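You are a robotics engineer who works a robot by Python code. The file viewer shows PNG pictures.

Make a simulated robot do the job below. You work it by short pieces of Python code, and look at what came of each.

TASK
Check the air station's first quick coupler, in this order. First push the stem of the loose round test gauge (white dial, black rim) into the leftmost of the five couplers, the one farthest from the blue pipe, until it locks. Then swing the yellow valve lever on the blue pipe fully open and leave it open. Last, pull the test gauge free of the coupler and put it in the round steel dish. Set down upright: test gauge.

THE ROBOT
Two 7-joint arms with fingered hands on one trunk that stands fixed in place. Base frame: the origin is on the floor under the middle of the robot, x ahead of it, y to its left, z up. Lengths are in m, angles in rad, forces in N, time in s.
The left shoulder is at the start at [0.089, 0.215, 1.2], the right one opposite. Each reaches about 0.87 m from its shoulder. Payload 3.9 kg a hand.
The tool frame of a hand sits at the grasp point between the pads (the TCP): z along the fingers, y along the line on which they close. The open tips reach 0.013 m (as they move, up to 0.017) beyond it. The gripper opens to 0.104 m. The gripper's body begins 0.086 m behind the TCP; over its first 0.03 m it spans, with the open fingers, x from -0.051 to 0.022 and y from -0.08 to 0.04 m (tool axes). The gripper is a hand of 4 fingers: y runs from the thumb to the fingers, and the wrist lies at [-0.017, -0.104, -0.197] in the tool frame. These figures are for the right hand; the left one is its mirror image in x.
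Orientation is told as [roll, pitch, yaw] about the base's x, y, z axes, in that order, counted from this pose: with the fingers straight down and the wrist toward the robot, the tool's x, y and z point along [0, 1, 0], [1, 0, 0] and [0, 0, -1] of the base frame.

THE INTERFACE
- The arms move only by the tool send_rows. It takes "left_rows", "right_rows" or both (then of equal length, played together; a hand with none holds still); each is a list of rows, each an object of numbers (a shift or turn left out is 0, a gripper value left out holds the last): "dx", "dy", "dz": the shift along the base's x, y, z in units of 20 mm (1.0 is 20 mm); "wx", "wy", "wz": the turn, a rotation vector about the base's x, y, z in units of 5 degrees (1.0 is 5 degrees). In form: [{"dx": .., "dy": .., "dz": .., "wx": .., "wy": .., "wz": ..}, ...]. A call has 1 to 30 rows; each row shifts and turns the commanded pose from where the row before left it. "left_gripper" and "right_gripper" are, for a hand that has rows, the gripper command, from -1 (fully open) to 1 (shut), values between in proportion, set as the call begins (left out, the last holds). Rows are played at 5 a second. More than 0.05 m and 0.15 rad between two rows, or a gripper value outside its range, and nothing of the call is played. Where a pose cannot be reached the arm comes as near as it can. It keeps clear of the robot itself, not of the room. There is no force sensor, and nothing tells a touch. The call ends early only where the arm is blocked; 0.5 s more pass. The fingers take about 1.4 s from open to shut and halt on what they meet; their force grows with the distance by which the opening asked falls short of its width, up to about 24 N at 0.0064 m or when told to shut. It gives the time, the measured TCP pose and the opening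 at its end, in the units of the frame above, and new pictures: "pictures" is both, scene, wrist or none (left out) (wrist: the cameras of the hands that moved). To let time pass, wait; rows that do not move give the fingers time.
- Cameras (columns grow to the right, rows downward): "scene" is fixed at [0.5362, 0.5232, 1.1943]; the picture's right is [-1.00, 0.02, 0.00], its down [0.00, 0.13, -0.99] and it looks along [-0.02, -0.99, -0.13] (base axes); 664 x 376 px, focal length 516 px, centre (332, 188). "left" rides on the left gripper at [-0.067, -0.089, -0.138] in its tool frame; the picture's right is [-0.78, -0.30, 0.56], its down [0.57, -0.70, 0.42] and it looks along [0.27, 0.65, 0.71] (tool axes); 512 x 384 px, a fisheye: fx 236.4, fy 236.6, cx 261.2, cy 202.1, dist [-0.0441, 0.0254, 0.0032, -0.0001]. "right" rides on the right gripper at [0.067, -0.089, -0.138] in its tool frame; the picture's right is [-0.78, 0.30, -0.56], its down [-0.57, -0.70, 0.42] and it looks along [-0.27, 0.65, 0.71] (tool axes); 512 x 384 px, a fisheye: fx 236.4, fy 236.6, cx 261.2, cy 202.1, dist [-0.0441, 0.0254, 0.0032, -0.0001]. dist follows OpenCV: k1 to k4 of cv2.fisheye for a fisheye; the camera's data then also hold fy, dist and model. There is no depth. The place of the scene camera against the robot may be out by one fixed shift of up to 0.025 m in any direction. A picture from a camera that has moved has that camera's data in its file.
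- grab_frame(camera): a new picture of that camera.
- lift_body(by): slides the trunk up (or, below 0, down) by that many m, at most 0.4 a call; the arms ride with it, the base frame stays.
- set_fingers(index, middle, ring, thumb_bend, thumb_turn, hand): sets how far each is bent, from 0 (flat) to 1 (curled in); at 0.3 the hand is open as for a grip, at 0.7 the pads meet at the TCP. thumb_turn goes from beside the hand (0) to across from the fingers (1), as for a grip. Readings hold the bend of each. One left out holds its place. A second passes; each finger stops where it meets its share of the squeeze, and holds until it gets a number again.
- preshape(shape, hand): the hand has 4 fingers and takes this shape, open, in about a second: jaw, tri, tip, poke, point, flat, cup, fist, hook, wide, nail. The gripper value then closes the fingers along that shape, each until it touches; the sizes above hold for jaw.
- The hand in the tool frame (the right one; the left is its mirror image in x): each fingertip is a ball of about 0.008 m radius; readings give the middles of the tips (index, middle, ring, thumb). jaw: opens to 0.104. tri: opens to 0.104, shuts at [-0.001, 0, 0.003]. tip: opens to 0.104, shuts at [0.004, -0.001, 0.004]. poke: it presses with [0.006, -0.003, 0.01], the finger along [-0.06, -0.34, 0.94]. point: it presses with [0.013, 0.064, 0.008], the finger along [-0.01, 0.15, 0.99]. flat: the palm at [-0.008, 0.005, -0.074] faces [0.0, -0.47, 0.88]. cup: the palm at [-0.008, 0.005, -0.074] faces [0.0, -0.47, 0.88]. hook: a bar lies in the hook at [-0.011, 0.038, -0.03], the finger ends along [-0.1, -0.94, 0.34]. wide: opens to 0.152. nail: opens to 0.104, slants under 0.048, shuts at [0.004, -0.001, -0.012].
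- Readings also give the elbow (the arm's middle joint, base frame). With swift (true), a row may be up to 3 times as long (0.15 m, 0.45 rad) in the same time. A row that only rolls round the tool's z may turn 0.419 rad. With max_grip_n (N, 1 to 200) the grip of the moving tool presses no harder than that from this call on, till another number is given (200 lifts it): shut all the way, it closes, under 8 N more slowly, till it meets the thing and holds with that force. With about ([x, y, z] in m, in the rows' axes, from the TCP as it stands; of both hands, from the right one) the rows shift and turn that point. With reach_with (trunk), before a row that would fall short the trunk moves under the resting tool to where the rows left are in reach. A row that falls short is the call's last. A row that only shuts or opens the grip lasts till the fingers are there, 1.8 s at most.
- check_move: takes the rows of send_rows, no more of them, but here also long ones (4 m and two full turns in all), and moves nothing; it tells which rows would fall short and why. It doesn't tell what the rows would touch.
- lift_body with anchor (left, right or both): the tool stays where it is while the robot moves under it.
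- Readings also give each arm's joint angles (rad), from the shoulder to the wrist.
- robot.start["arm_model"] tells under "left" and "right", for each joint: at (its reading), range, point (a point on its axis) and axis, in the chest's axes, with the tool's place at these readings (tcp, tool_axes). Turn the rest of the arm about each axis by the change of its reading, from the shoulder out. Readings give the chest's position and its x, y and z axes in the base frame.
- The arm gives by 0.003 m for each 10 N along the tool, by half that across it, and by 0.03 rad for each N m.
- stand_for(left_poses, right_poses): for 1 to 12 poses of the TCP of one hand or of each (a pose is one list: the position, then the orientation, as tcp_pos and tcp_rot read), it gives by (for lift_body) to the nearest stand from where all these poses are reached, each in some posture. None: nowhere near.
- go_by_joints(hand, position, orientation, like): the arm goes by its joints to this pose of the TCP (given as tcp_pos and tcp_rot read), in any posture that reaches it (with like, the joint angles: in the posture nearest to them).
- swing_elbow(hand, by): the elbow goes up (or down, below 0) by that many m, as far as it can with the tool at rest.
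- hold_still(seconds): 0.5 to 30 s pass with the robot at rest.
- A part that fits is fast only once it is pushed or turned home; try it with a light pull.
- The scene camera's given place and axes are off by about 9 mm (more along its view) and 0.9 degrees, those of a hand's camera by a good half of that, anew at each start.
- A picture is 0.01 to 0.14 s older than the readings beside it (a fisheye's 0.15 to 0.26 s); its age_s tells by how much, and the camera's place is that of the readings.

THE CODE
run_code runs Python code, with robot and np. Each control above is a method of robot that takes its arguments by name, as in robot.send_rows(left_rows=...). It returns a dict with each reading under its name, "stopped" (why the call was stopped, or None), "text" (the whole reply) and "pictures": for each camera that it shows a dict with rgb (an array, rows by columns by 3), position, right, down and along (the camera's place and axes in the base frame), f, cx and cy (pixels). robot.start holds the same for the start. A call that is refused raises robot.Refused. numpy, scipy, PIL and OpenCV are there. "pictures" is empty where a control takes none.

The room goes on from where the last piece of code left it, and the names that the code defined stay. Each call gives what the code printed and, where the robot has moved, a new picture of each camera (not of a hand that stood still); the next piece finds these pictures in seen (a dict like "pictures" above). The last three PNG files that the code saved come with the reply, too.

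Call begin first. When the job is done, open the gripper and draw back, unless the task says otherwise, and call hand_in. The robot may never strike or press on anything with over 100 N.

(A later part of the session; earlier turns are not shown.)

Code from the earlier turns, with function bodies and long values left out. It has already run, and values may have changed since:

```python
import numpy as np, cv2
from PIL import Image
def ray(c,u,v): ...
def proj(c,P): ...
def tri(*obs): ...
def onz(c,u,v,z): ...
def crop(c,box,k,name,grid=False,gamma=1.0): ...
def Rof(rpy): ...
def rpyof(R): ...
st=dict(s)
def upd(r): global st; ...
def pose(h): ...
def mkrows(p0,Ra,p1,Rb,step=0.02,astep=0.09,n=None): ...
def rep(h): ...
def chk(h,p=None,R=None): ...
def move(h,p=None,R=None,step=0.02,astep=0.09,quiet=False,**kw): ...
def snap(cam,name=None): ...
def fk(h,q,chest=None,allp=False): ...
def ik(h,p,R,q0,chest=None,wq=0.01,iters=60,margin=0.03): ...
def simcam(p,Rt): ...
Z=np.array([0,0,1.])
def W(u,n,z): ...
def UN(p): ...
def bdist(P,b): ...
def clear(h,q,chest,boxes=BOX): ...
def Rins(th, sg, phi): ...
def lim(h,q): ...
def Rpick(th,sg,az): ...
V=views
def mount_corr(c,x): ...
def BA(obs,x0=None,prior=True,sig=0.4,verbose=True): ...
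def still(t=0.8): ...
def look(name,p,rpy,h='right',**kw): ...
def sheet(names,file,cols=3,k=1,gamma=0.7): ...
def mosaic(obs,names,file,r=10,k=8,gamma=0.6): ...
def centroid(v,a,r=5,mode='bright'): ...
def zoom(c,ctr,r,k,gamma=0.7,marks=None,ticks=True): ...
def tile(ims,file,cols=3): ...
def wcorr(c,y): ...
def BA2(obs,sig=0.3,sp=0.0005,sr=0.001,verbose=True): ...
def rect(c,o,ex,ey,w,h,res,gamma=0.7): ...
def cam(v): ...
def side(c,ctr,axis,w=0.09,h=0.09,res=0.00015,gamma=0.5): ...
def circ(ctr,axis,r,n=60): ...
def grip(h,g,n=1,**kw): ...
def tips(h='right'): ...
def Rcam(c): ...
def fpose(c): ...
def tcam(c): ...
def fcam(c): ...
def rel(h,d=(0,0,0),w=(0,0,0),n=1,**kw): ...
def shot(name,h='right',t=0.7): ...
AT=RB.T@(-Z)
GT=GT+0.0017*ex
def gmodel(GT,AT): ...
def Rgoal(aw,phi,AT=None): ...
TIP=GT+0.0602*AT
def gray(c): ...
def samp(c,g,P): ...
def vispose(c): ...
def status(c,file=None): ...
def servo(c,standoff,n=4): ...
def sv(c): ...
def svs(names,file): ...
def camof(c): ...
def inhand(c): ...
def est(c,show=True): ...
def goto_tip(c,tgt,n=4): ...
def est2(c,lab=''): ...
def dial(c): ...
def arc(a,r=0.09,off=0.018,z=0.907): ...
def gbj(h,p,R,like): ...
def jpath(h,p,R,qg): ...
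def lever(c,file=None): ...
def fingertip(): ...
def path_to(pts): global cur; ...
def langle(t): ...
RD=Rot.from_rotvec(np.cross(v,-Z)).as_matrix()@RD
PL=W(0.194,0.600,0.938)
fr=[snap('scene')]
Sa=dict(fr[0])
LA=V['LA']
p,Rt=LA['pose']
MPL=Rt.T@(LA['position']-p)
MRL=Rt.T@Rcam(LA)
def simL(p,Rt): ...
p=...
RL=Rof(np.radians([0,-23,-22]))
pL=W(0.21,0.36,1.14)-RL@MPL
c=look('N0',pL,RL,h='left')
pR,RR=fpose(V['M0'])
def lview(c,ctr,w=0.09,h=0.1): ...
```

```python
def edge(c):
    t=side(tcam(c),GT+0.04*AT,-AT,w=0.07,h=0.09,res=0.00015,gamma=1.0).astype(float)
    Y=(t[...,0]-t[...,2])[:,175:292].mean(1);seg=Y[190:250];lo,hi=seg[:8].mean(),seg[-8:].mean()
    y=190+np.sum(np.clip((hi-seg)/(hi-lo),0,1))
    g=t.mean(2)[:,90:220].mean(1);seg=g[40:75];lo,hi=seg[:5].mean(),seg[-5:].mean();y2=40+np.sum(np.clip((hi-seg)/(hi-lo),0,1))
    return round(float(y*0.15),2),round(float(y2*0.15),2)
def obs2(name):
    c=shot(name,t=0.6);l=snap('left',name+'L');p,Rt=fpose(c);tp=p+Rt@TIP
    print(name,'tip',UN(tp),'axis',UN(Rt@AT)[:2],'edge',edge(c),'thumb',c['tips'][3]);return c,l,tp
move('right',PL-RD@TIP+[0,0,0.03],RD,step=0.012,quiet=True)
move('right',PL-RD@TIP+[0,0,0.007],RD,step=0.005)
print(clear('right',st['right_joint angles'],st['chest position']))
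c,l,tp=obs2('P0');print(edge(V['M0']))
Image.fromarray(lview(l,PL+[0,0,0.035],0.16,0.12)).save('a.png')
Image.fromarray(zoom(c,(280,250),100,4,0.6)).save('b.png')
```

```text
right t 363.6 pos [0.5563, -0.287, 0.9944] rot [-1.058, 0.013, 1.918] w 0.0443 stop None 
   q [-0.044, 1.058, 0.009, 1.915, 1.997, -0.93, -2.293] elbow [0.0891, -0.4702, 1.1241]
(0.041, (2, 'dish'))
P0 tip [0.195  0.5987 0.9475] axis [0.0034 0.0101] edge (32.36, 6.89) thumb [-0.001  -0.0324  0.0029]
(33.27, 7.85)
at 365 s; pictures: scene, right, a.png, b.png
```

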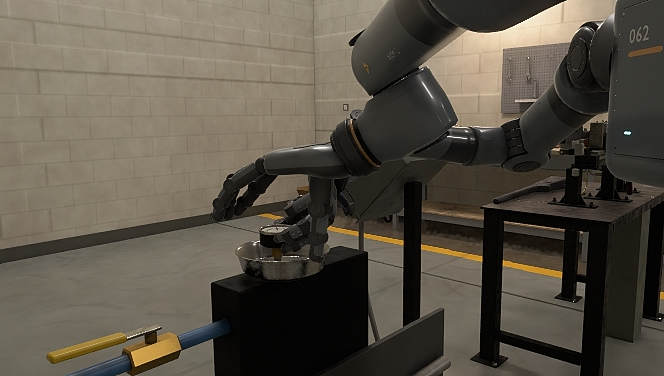

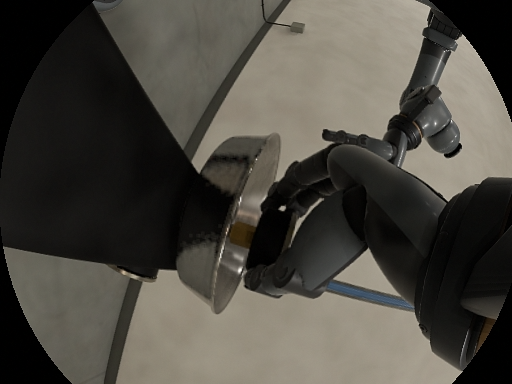

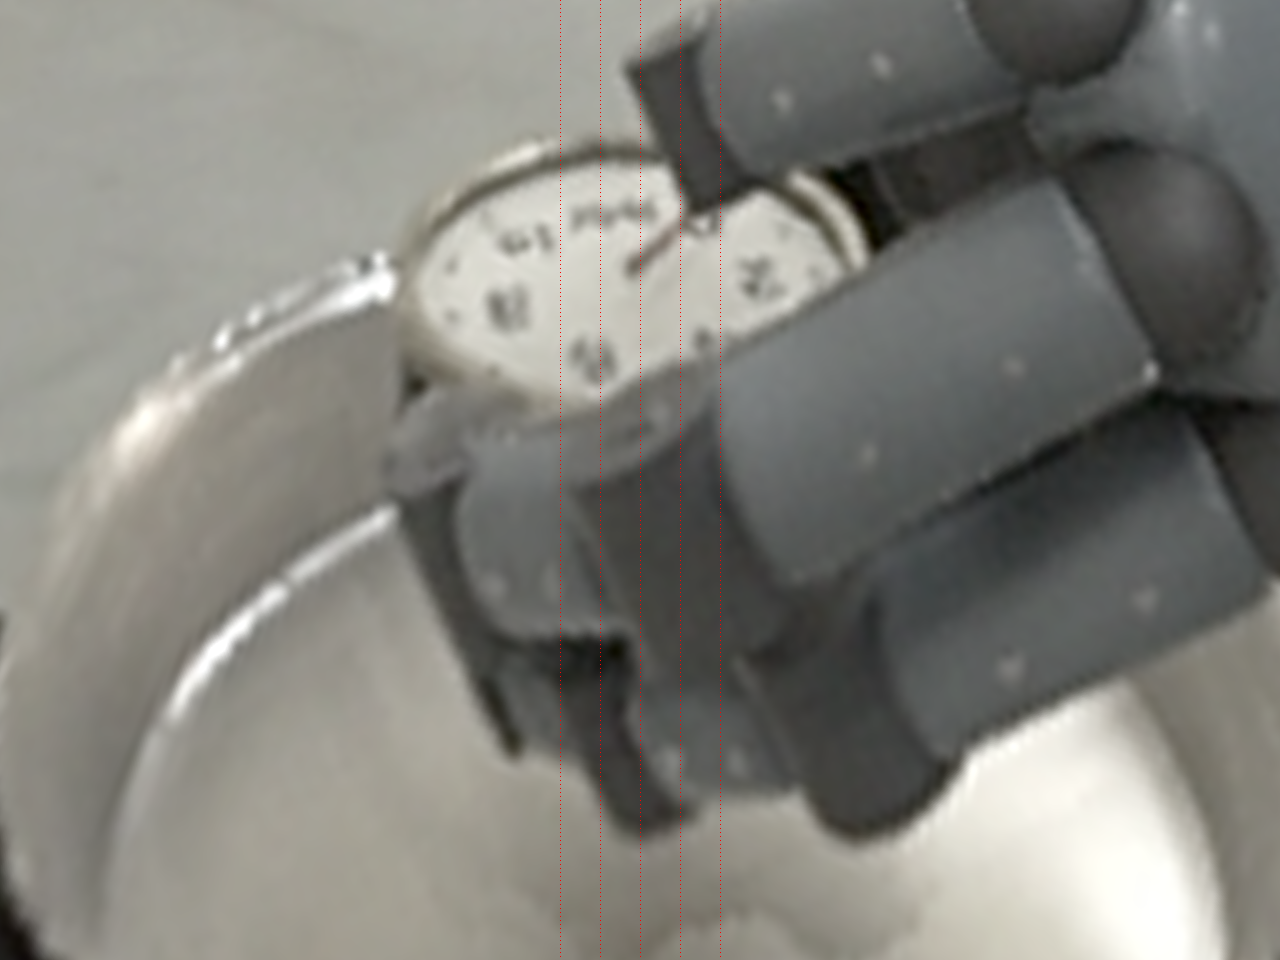

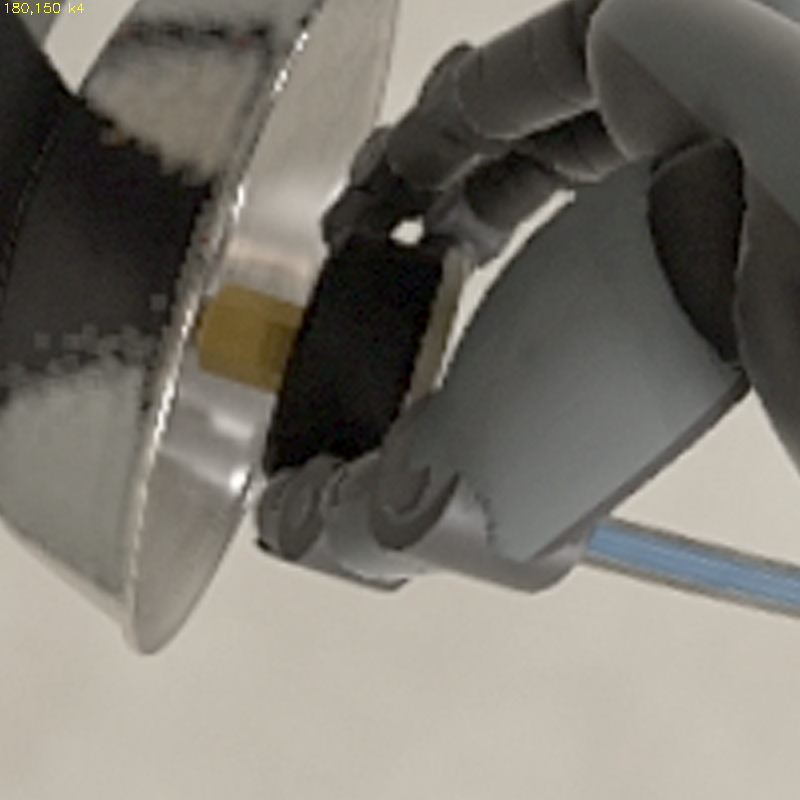

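```python
for i in range(4):
    rel('right',(0,0,0.0015),n=2);obs2(f'P{i+1}')
svs(['M0','P0','P2','P4'],'b.png')
```

```text
P1 tip [0.1952 0.5989 0.9493] axis [0.0006 0.0097] edge (33.2, 7.47) thumb [ 0.0001 -0.0343  0.0028]
P2 tip [0.1954 0.599  0.9497] axis [0.0009 0.0097] edge (33.46, 7.93) thumb [ 0.0001 -0.0343  0.0028]
P3 tip [0.1952 0.5989 0.9499] axis [-0.0021  0.0076] edge (33.49, 7.89) thumb [ 0.0001 -0.0343  0.0028]
P4 tip [0.1946 0.5993 0.9494] axis [-0.0025  0.0074] edge (33.63, 8.14) thumb [ 0.0001 -0.0343  0.0028]
at 373 s; pictures: scene, b.png
```

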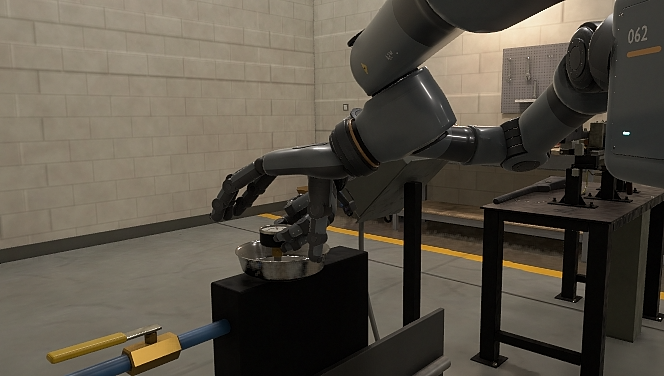

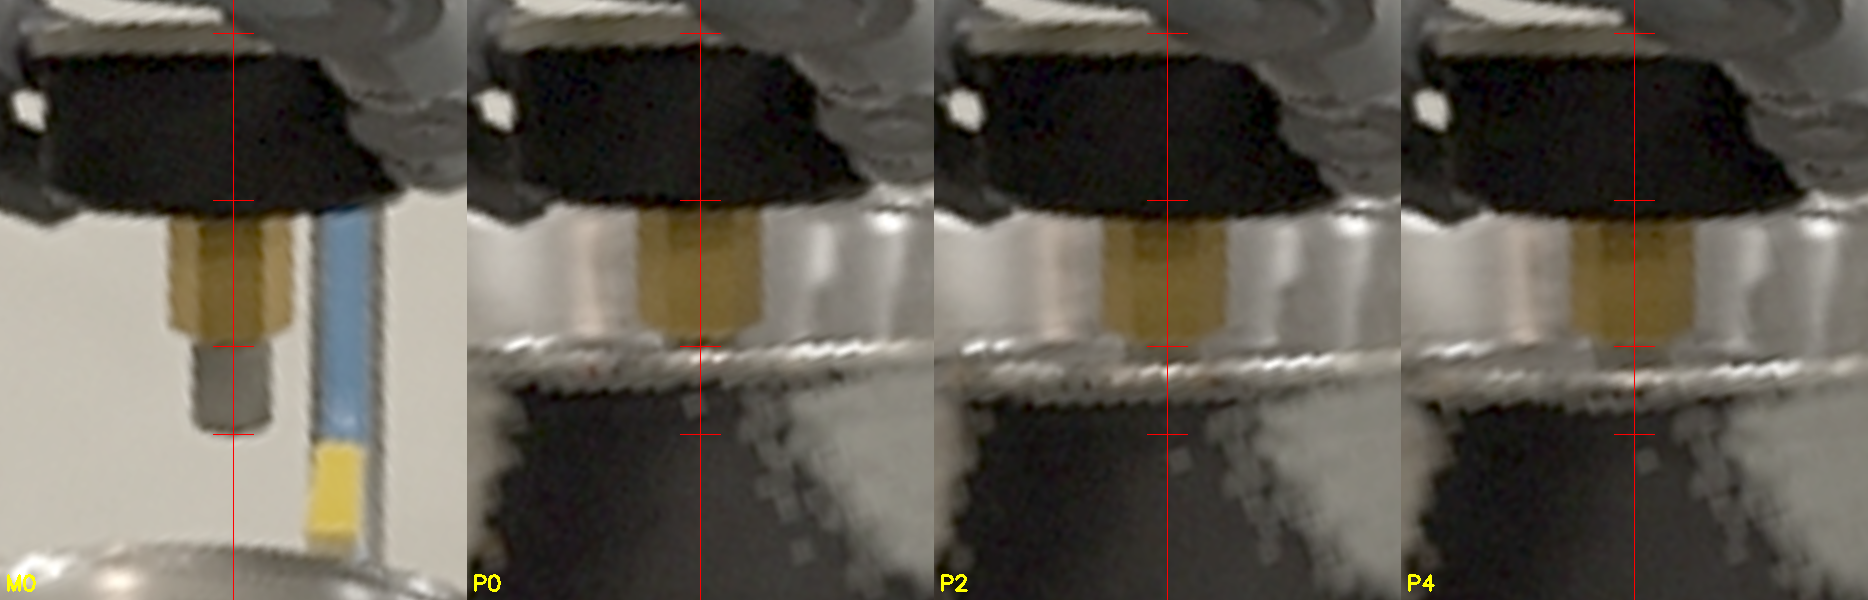

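```python
rel('right',(0,0,-0.0022),n=3);obs2('Q0')
for f in (12,6,3):
    grip('right',1.0,3,max_grip_n=f);obs2(f'Q{f}');tips()
svs(['P4','Q0','Q6','Q3'],'b.png')
```

```text
Q0 tip [0.1957 0.5992 0.9488] axis [-0.0027  0.0076] edge (32.84, 7.35) thumb [-0.0009 -0.0337  0.0029]
Q12 tip [0.1958 0.5989 0.9489] axis [-0.0026  0.0074] edge (33.12, 7.61) thumb [-0.0007 -0.0347  0.0031]
tri w 0.0476 bend [0.52, 0.52, 1.0, 0.52, 1.0] tips [[0.0108, 0.0325, 0.004], [-0.0112, 0.0311, 0.0036], [-0.0301, -0.0035, -0.0641], [-0.0007, -0.0347, 0.0031]]
Q6 tip [0.1957 0.5991 0.9488] axis [-0.0014  0.0079] edge (33.09, 7.58) thumb [ 0.0003 -0.0345  0.0027]
tri w 0.049 bend [0.51, 0.52, 1.0, 0.51, 1.0] tips [[0.0108, 0.0325, 0.004], [-0.011, 0.0322, 0.004], [-0.0301, -0.0035, -0.0641], [0.0003, -0.0345, 0.0027]]
Q3 tip [0.1955 0.5989 0.9486] axis [-0.0025  0.0071] edge (32.92, 7.31) thumb [-0.0012 -0.0365  0.0023]
tri w 0.0508 bend [0.51, 0.51, 0.99, 0.49, 1.0] tips [[0.0108, 0.0325, 0.004], [-0.011, 0.0322, 0.004], [-0.0297, -0.0059, -0.0599], [-0.0012, -0.0365, 0.0023]]
at 383 s; pictures: scene, right, b.png
```

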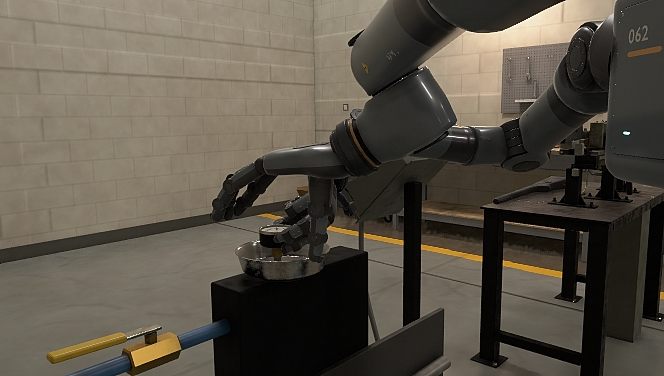

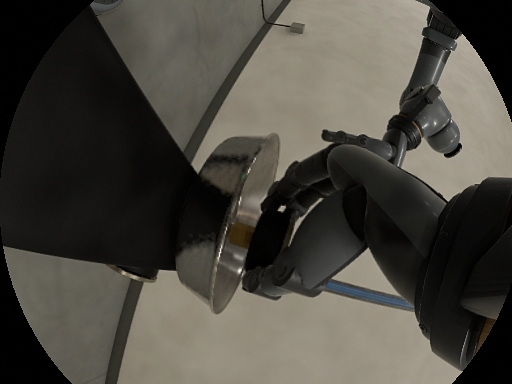

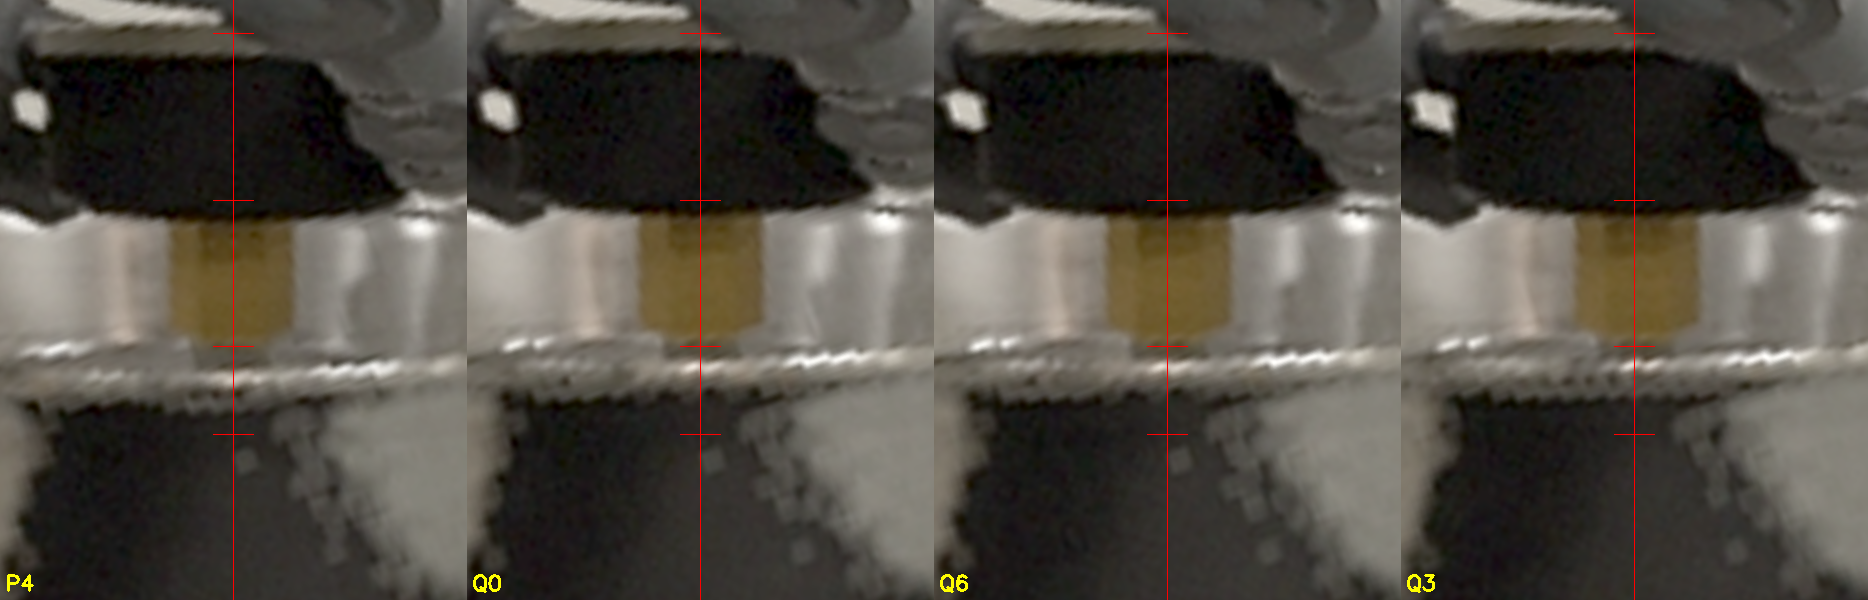

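```python
grip('right',-0.16,4);c,l,tp=obs2('Q20');tips()
c2,l2,tp=obs2('Q21')
svs(['Q3','Q20','Q21'],'b.png')
Image.fromarray(lview(l2,PL+[0,0,0.045],0.14,0.11)).save('a.png')
```

```text
Q20 tip [0.1952 0.599  0.9482] axis [-0.002   0.0074] edge (32.27, 6.72) thumb [ 0.     -0.0388  0.0028]
tri w 0.0615 bend [0.47, 0.47, 0.95, 0.46, 1.0] tips [[0.0095, 0.0377, 0.0041], [-0.0112, 0.0378, 0.0043], [-0.0309, -0.0072, -0.0544], [0.0, -0.0388, 0.0028]]
Q21 tip [0.1952 0.599  0.9482] axis [-0.002   0.0074] edge (32.32, 6.66) thumb [ 0.     -0.0388  0.0028]
at 389 s; pictures: scene, right, b.png, a.png
```

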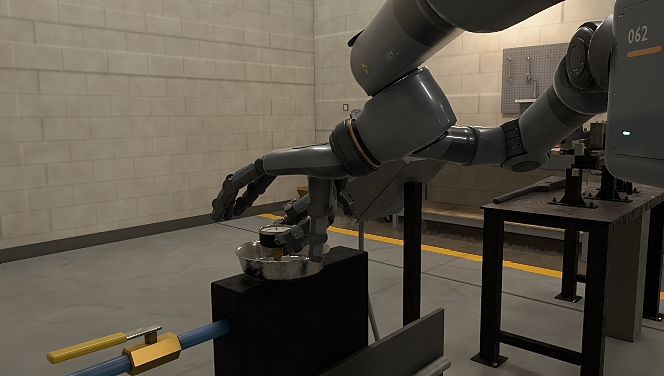

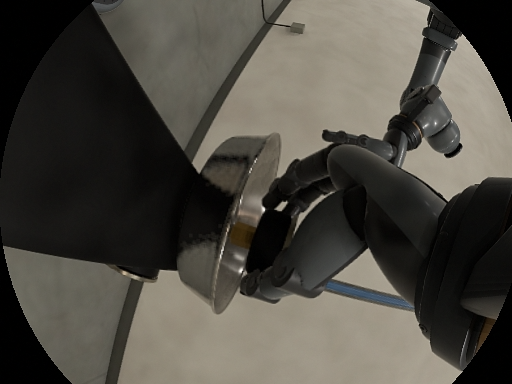

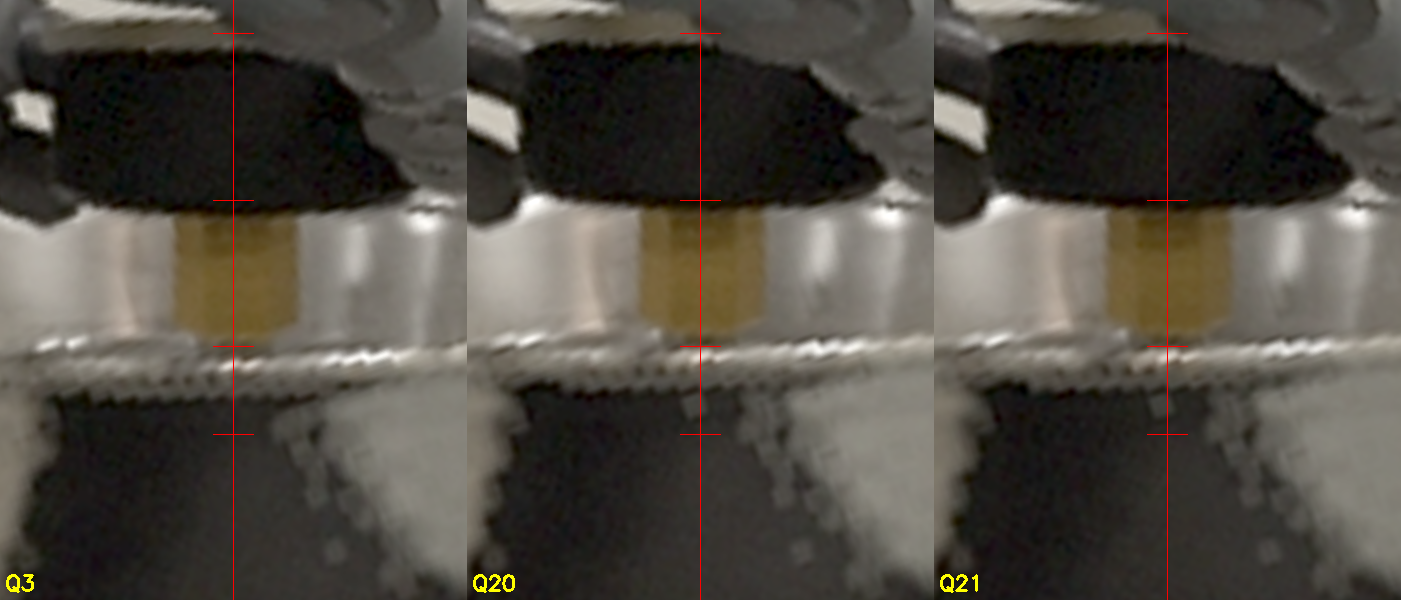

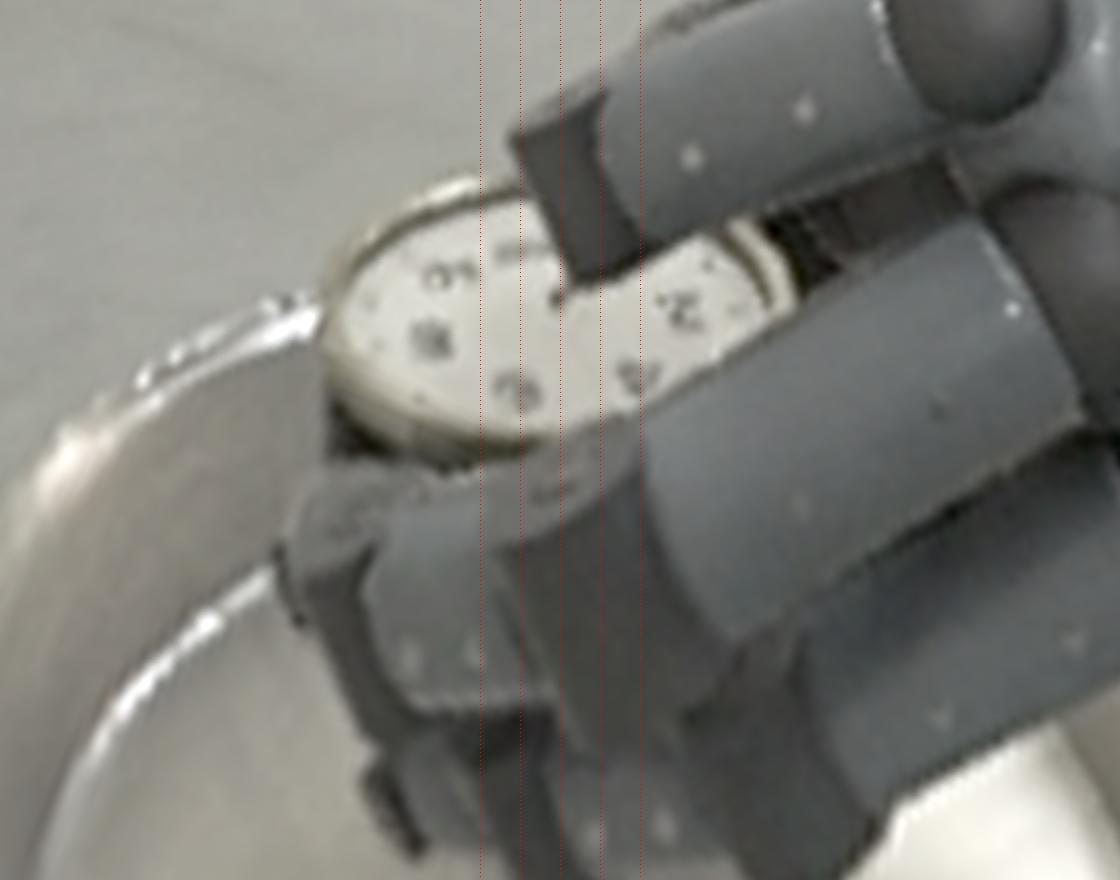

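```python
grip('right',-0.65,4);c,l,tp=obs2('Q22');tips()
h2=np.array([np.cos(np.radians(20)),np.sin(np.radians(20)),0])
rel('right',-0.025*h2+[0,0,0.035],n=7)
rel('right',-0.05*h2+[0,0,0.04],n=5)
c=shot('Z0',t=1.0);l=snap('left','Z0L');rep('right')
Image.fromarray(lview(l,PL+[0,0,0.04],0.18,0.13)).save('a.png')
Image.fromarray(side(fcam(c),PL+[0,0,0.04],Z,w=0.18,h=0.13,res=0.0002)).save('b.png')
```

```text
Q22 tip [0.1952 0.599  0.9482] axis [-0.002   0.0074] edge (32.29, 6.72) thumb [ 0.0003 -0.0523  0.0027]
tri w 0.0876 bend [0.37, 0.37, 0.95, 0.36, 0.99] tips [[0.0108, 0.05, 0.0042], [-0.0111, 0.0493, 0.0041], [-0.0309, -0.0072, -0.0544], [0.0003, -0.0523, 0.0027]]
right t 397.3 pos [0.4867, -0.3127, 1.0707] rot [-1.051, 0.012, 1.919] w 0.0876 stop None 
   q [-0.38, 1.126, 0.426, 2.152, 2.131, -1.018, -2.206] elbow [0.0188, -0.4876, 1.1594]
at 398 s; pictures: scene, right, a.png, b.png
```

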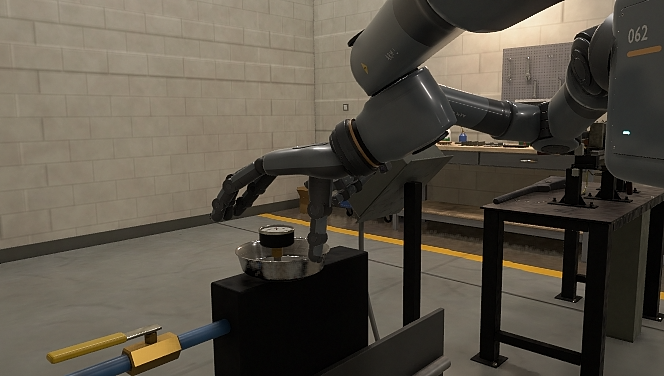

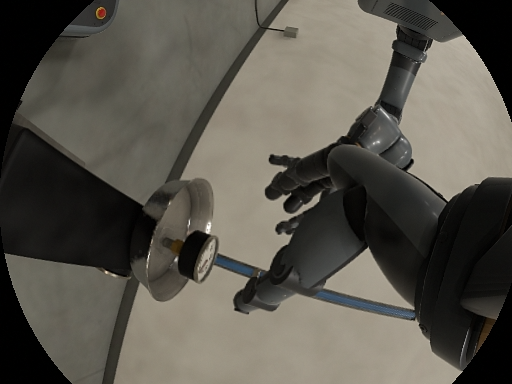

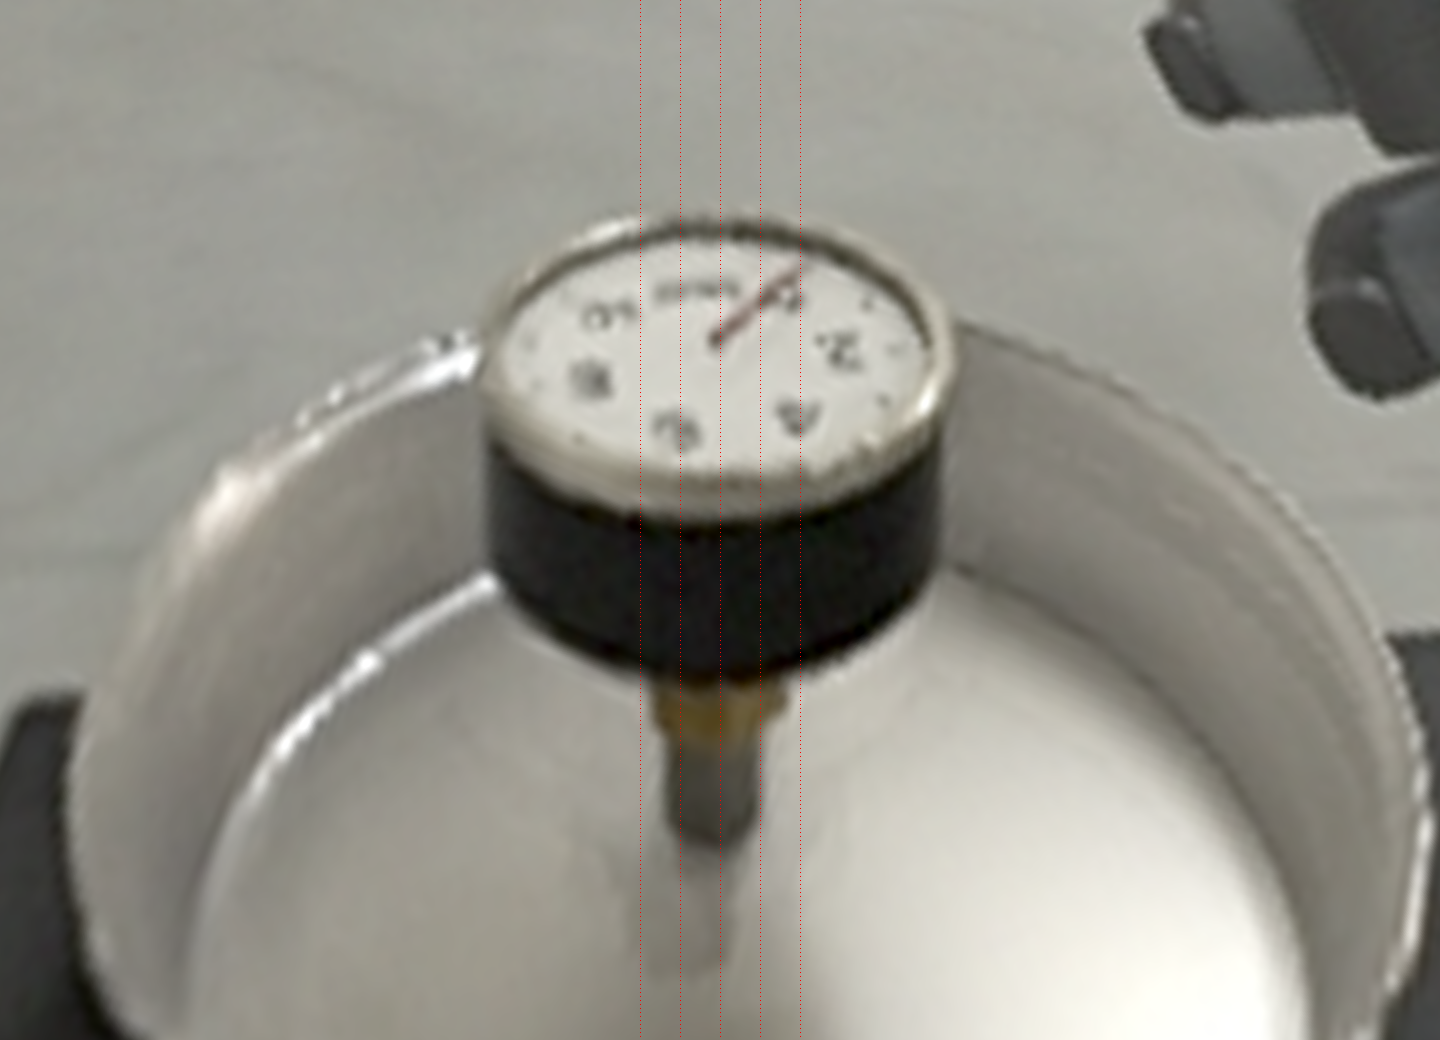

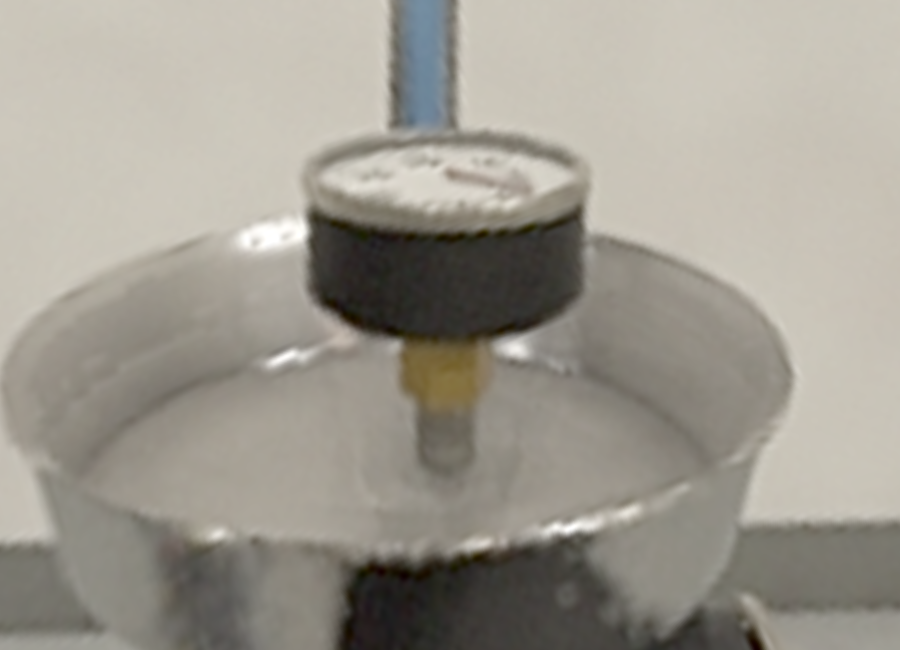

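```python
move('right',[0.44,-0.38,1.18],None)
grip('right',-1.0,3,max_grip_n=200)
move('left',pose('left')[0]+[0,0,0.1],None,quiet=True)
move('left',[0.50,0.05,1.33],Rof([0,-0.15,-0.2]))
still(3.0)
Sf=snap('scene','Sf');l=snap('left','Lf')
a=np.array(Image.fromarray(V['S0']['rgb']).crop((30,200,400,376)).resize((1110,528),Image.BICUBIC))
b=np.array(Image.fromarray(Sf['rgb']).crop((30,200,400,376)).resize((1110,528),Image.BICUBIC))
Image.fromarray(np.vstack([a,b])).save('a.png')
print(st['right_width'],st['left_width'])
```

```text
right t 401.5 pos [0.4382, -0.3798, 1.1822] rot [-1.051, 0.012, 1.919] w 0.0876 stop None 
   q [-0.471, 1.11, 0.88, 2.108, 2.314, -1.328, -2.089] elbow [-0.0079, -0.4905, 1.1735]
left t 411.5 pos [0.5008, 0.0499, 1.3291] rot [0.004, -0.153, -0.205] w 0.0967 stop None 
   q [1.792, 1.23, -1.016, 1.887, -1.665, 1.449, -2.229] elbow [0.2756, 0.4053, 1.4097]
0.0962 0.0967
at 415 s; pictures: scene, right, left, a.png
```

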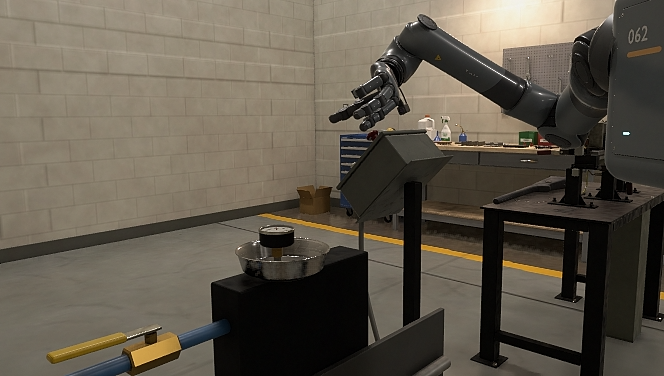

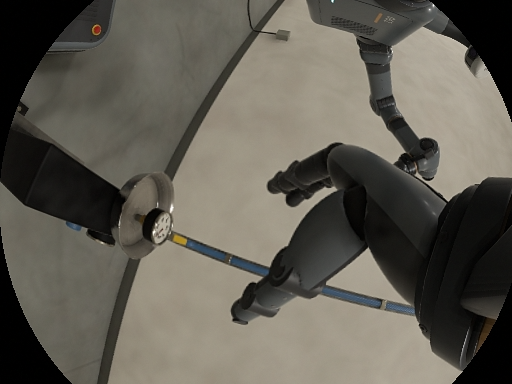

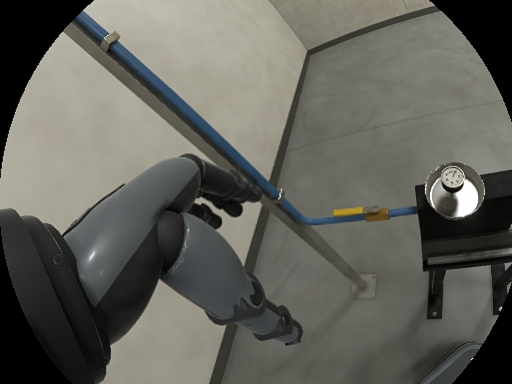

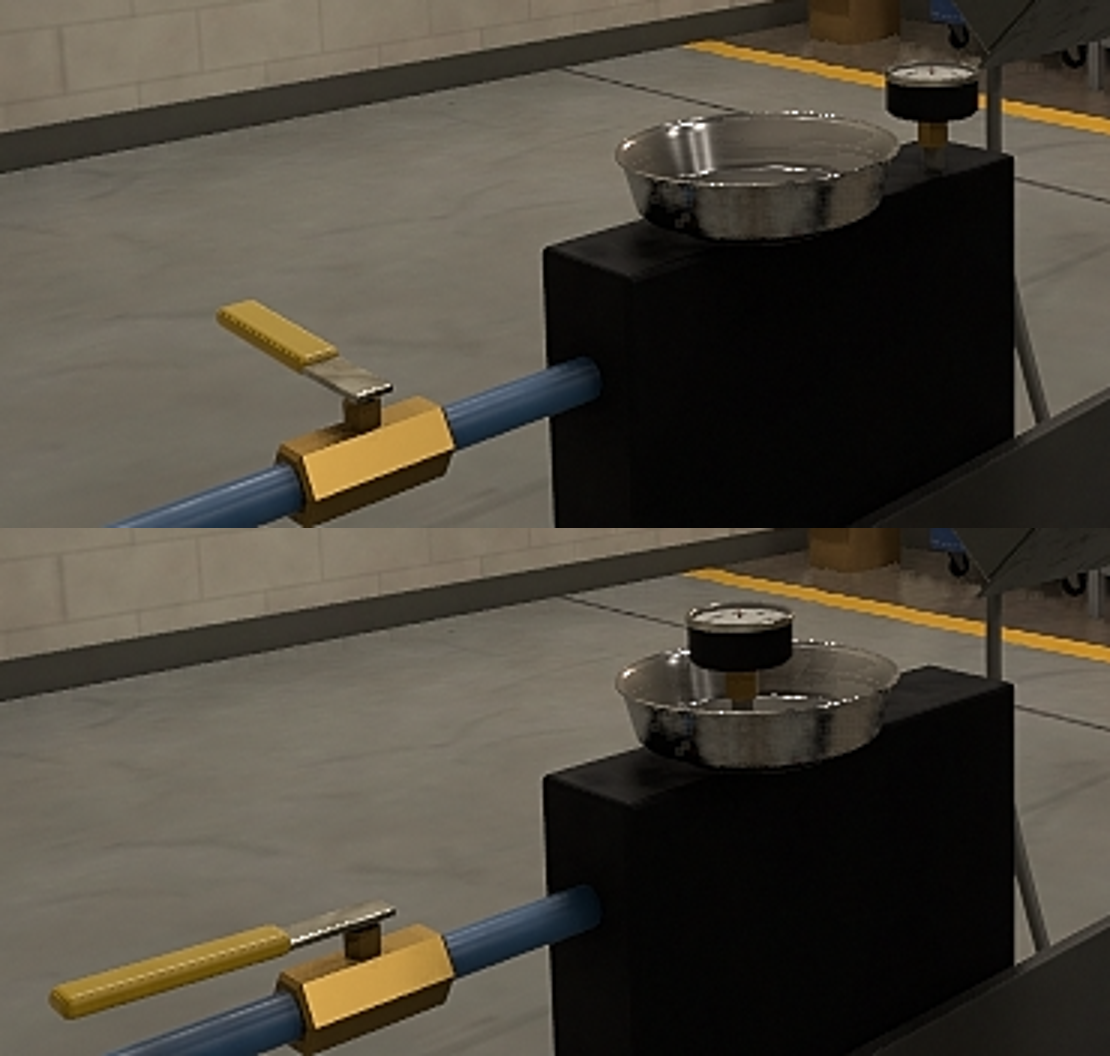

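Request:
hand_in()

```text
Handed in.
```

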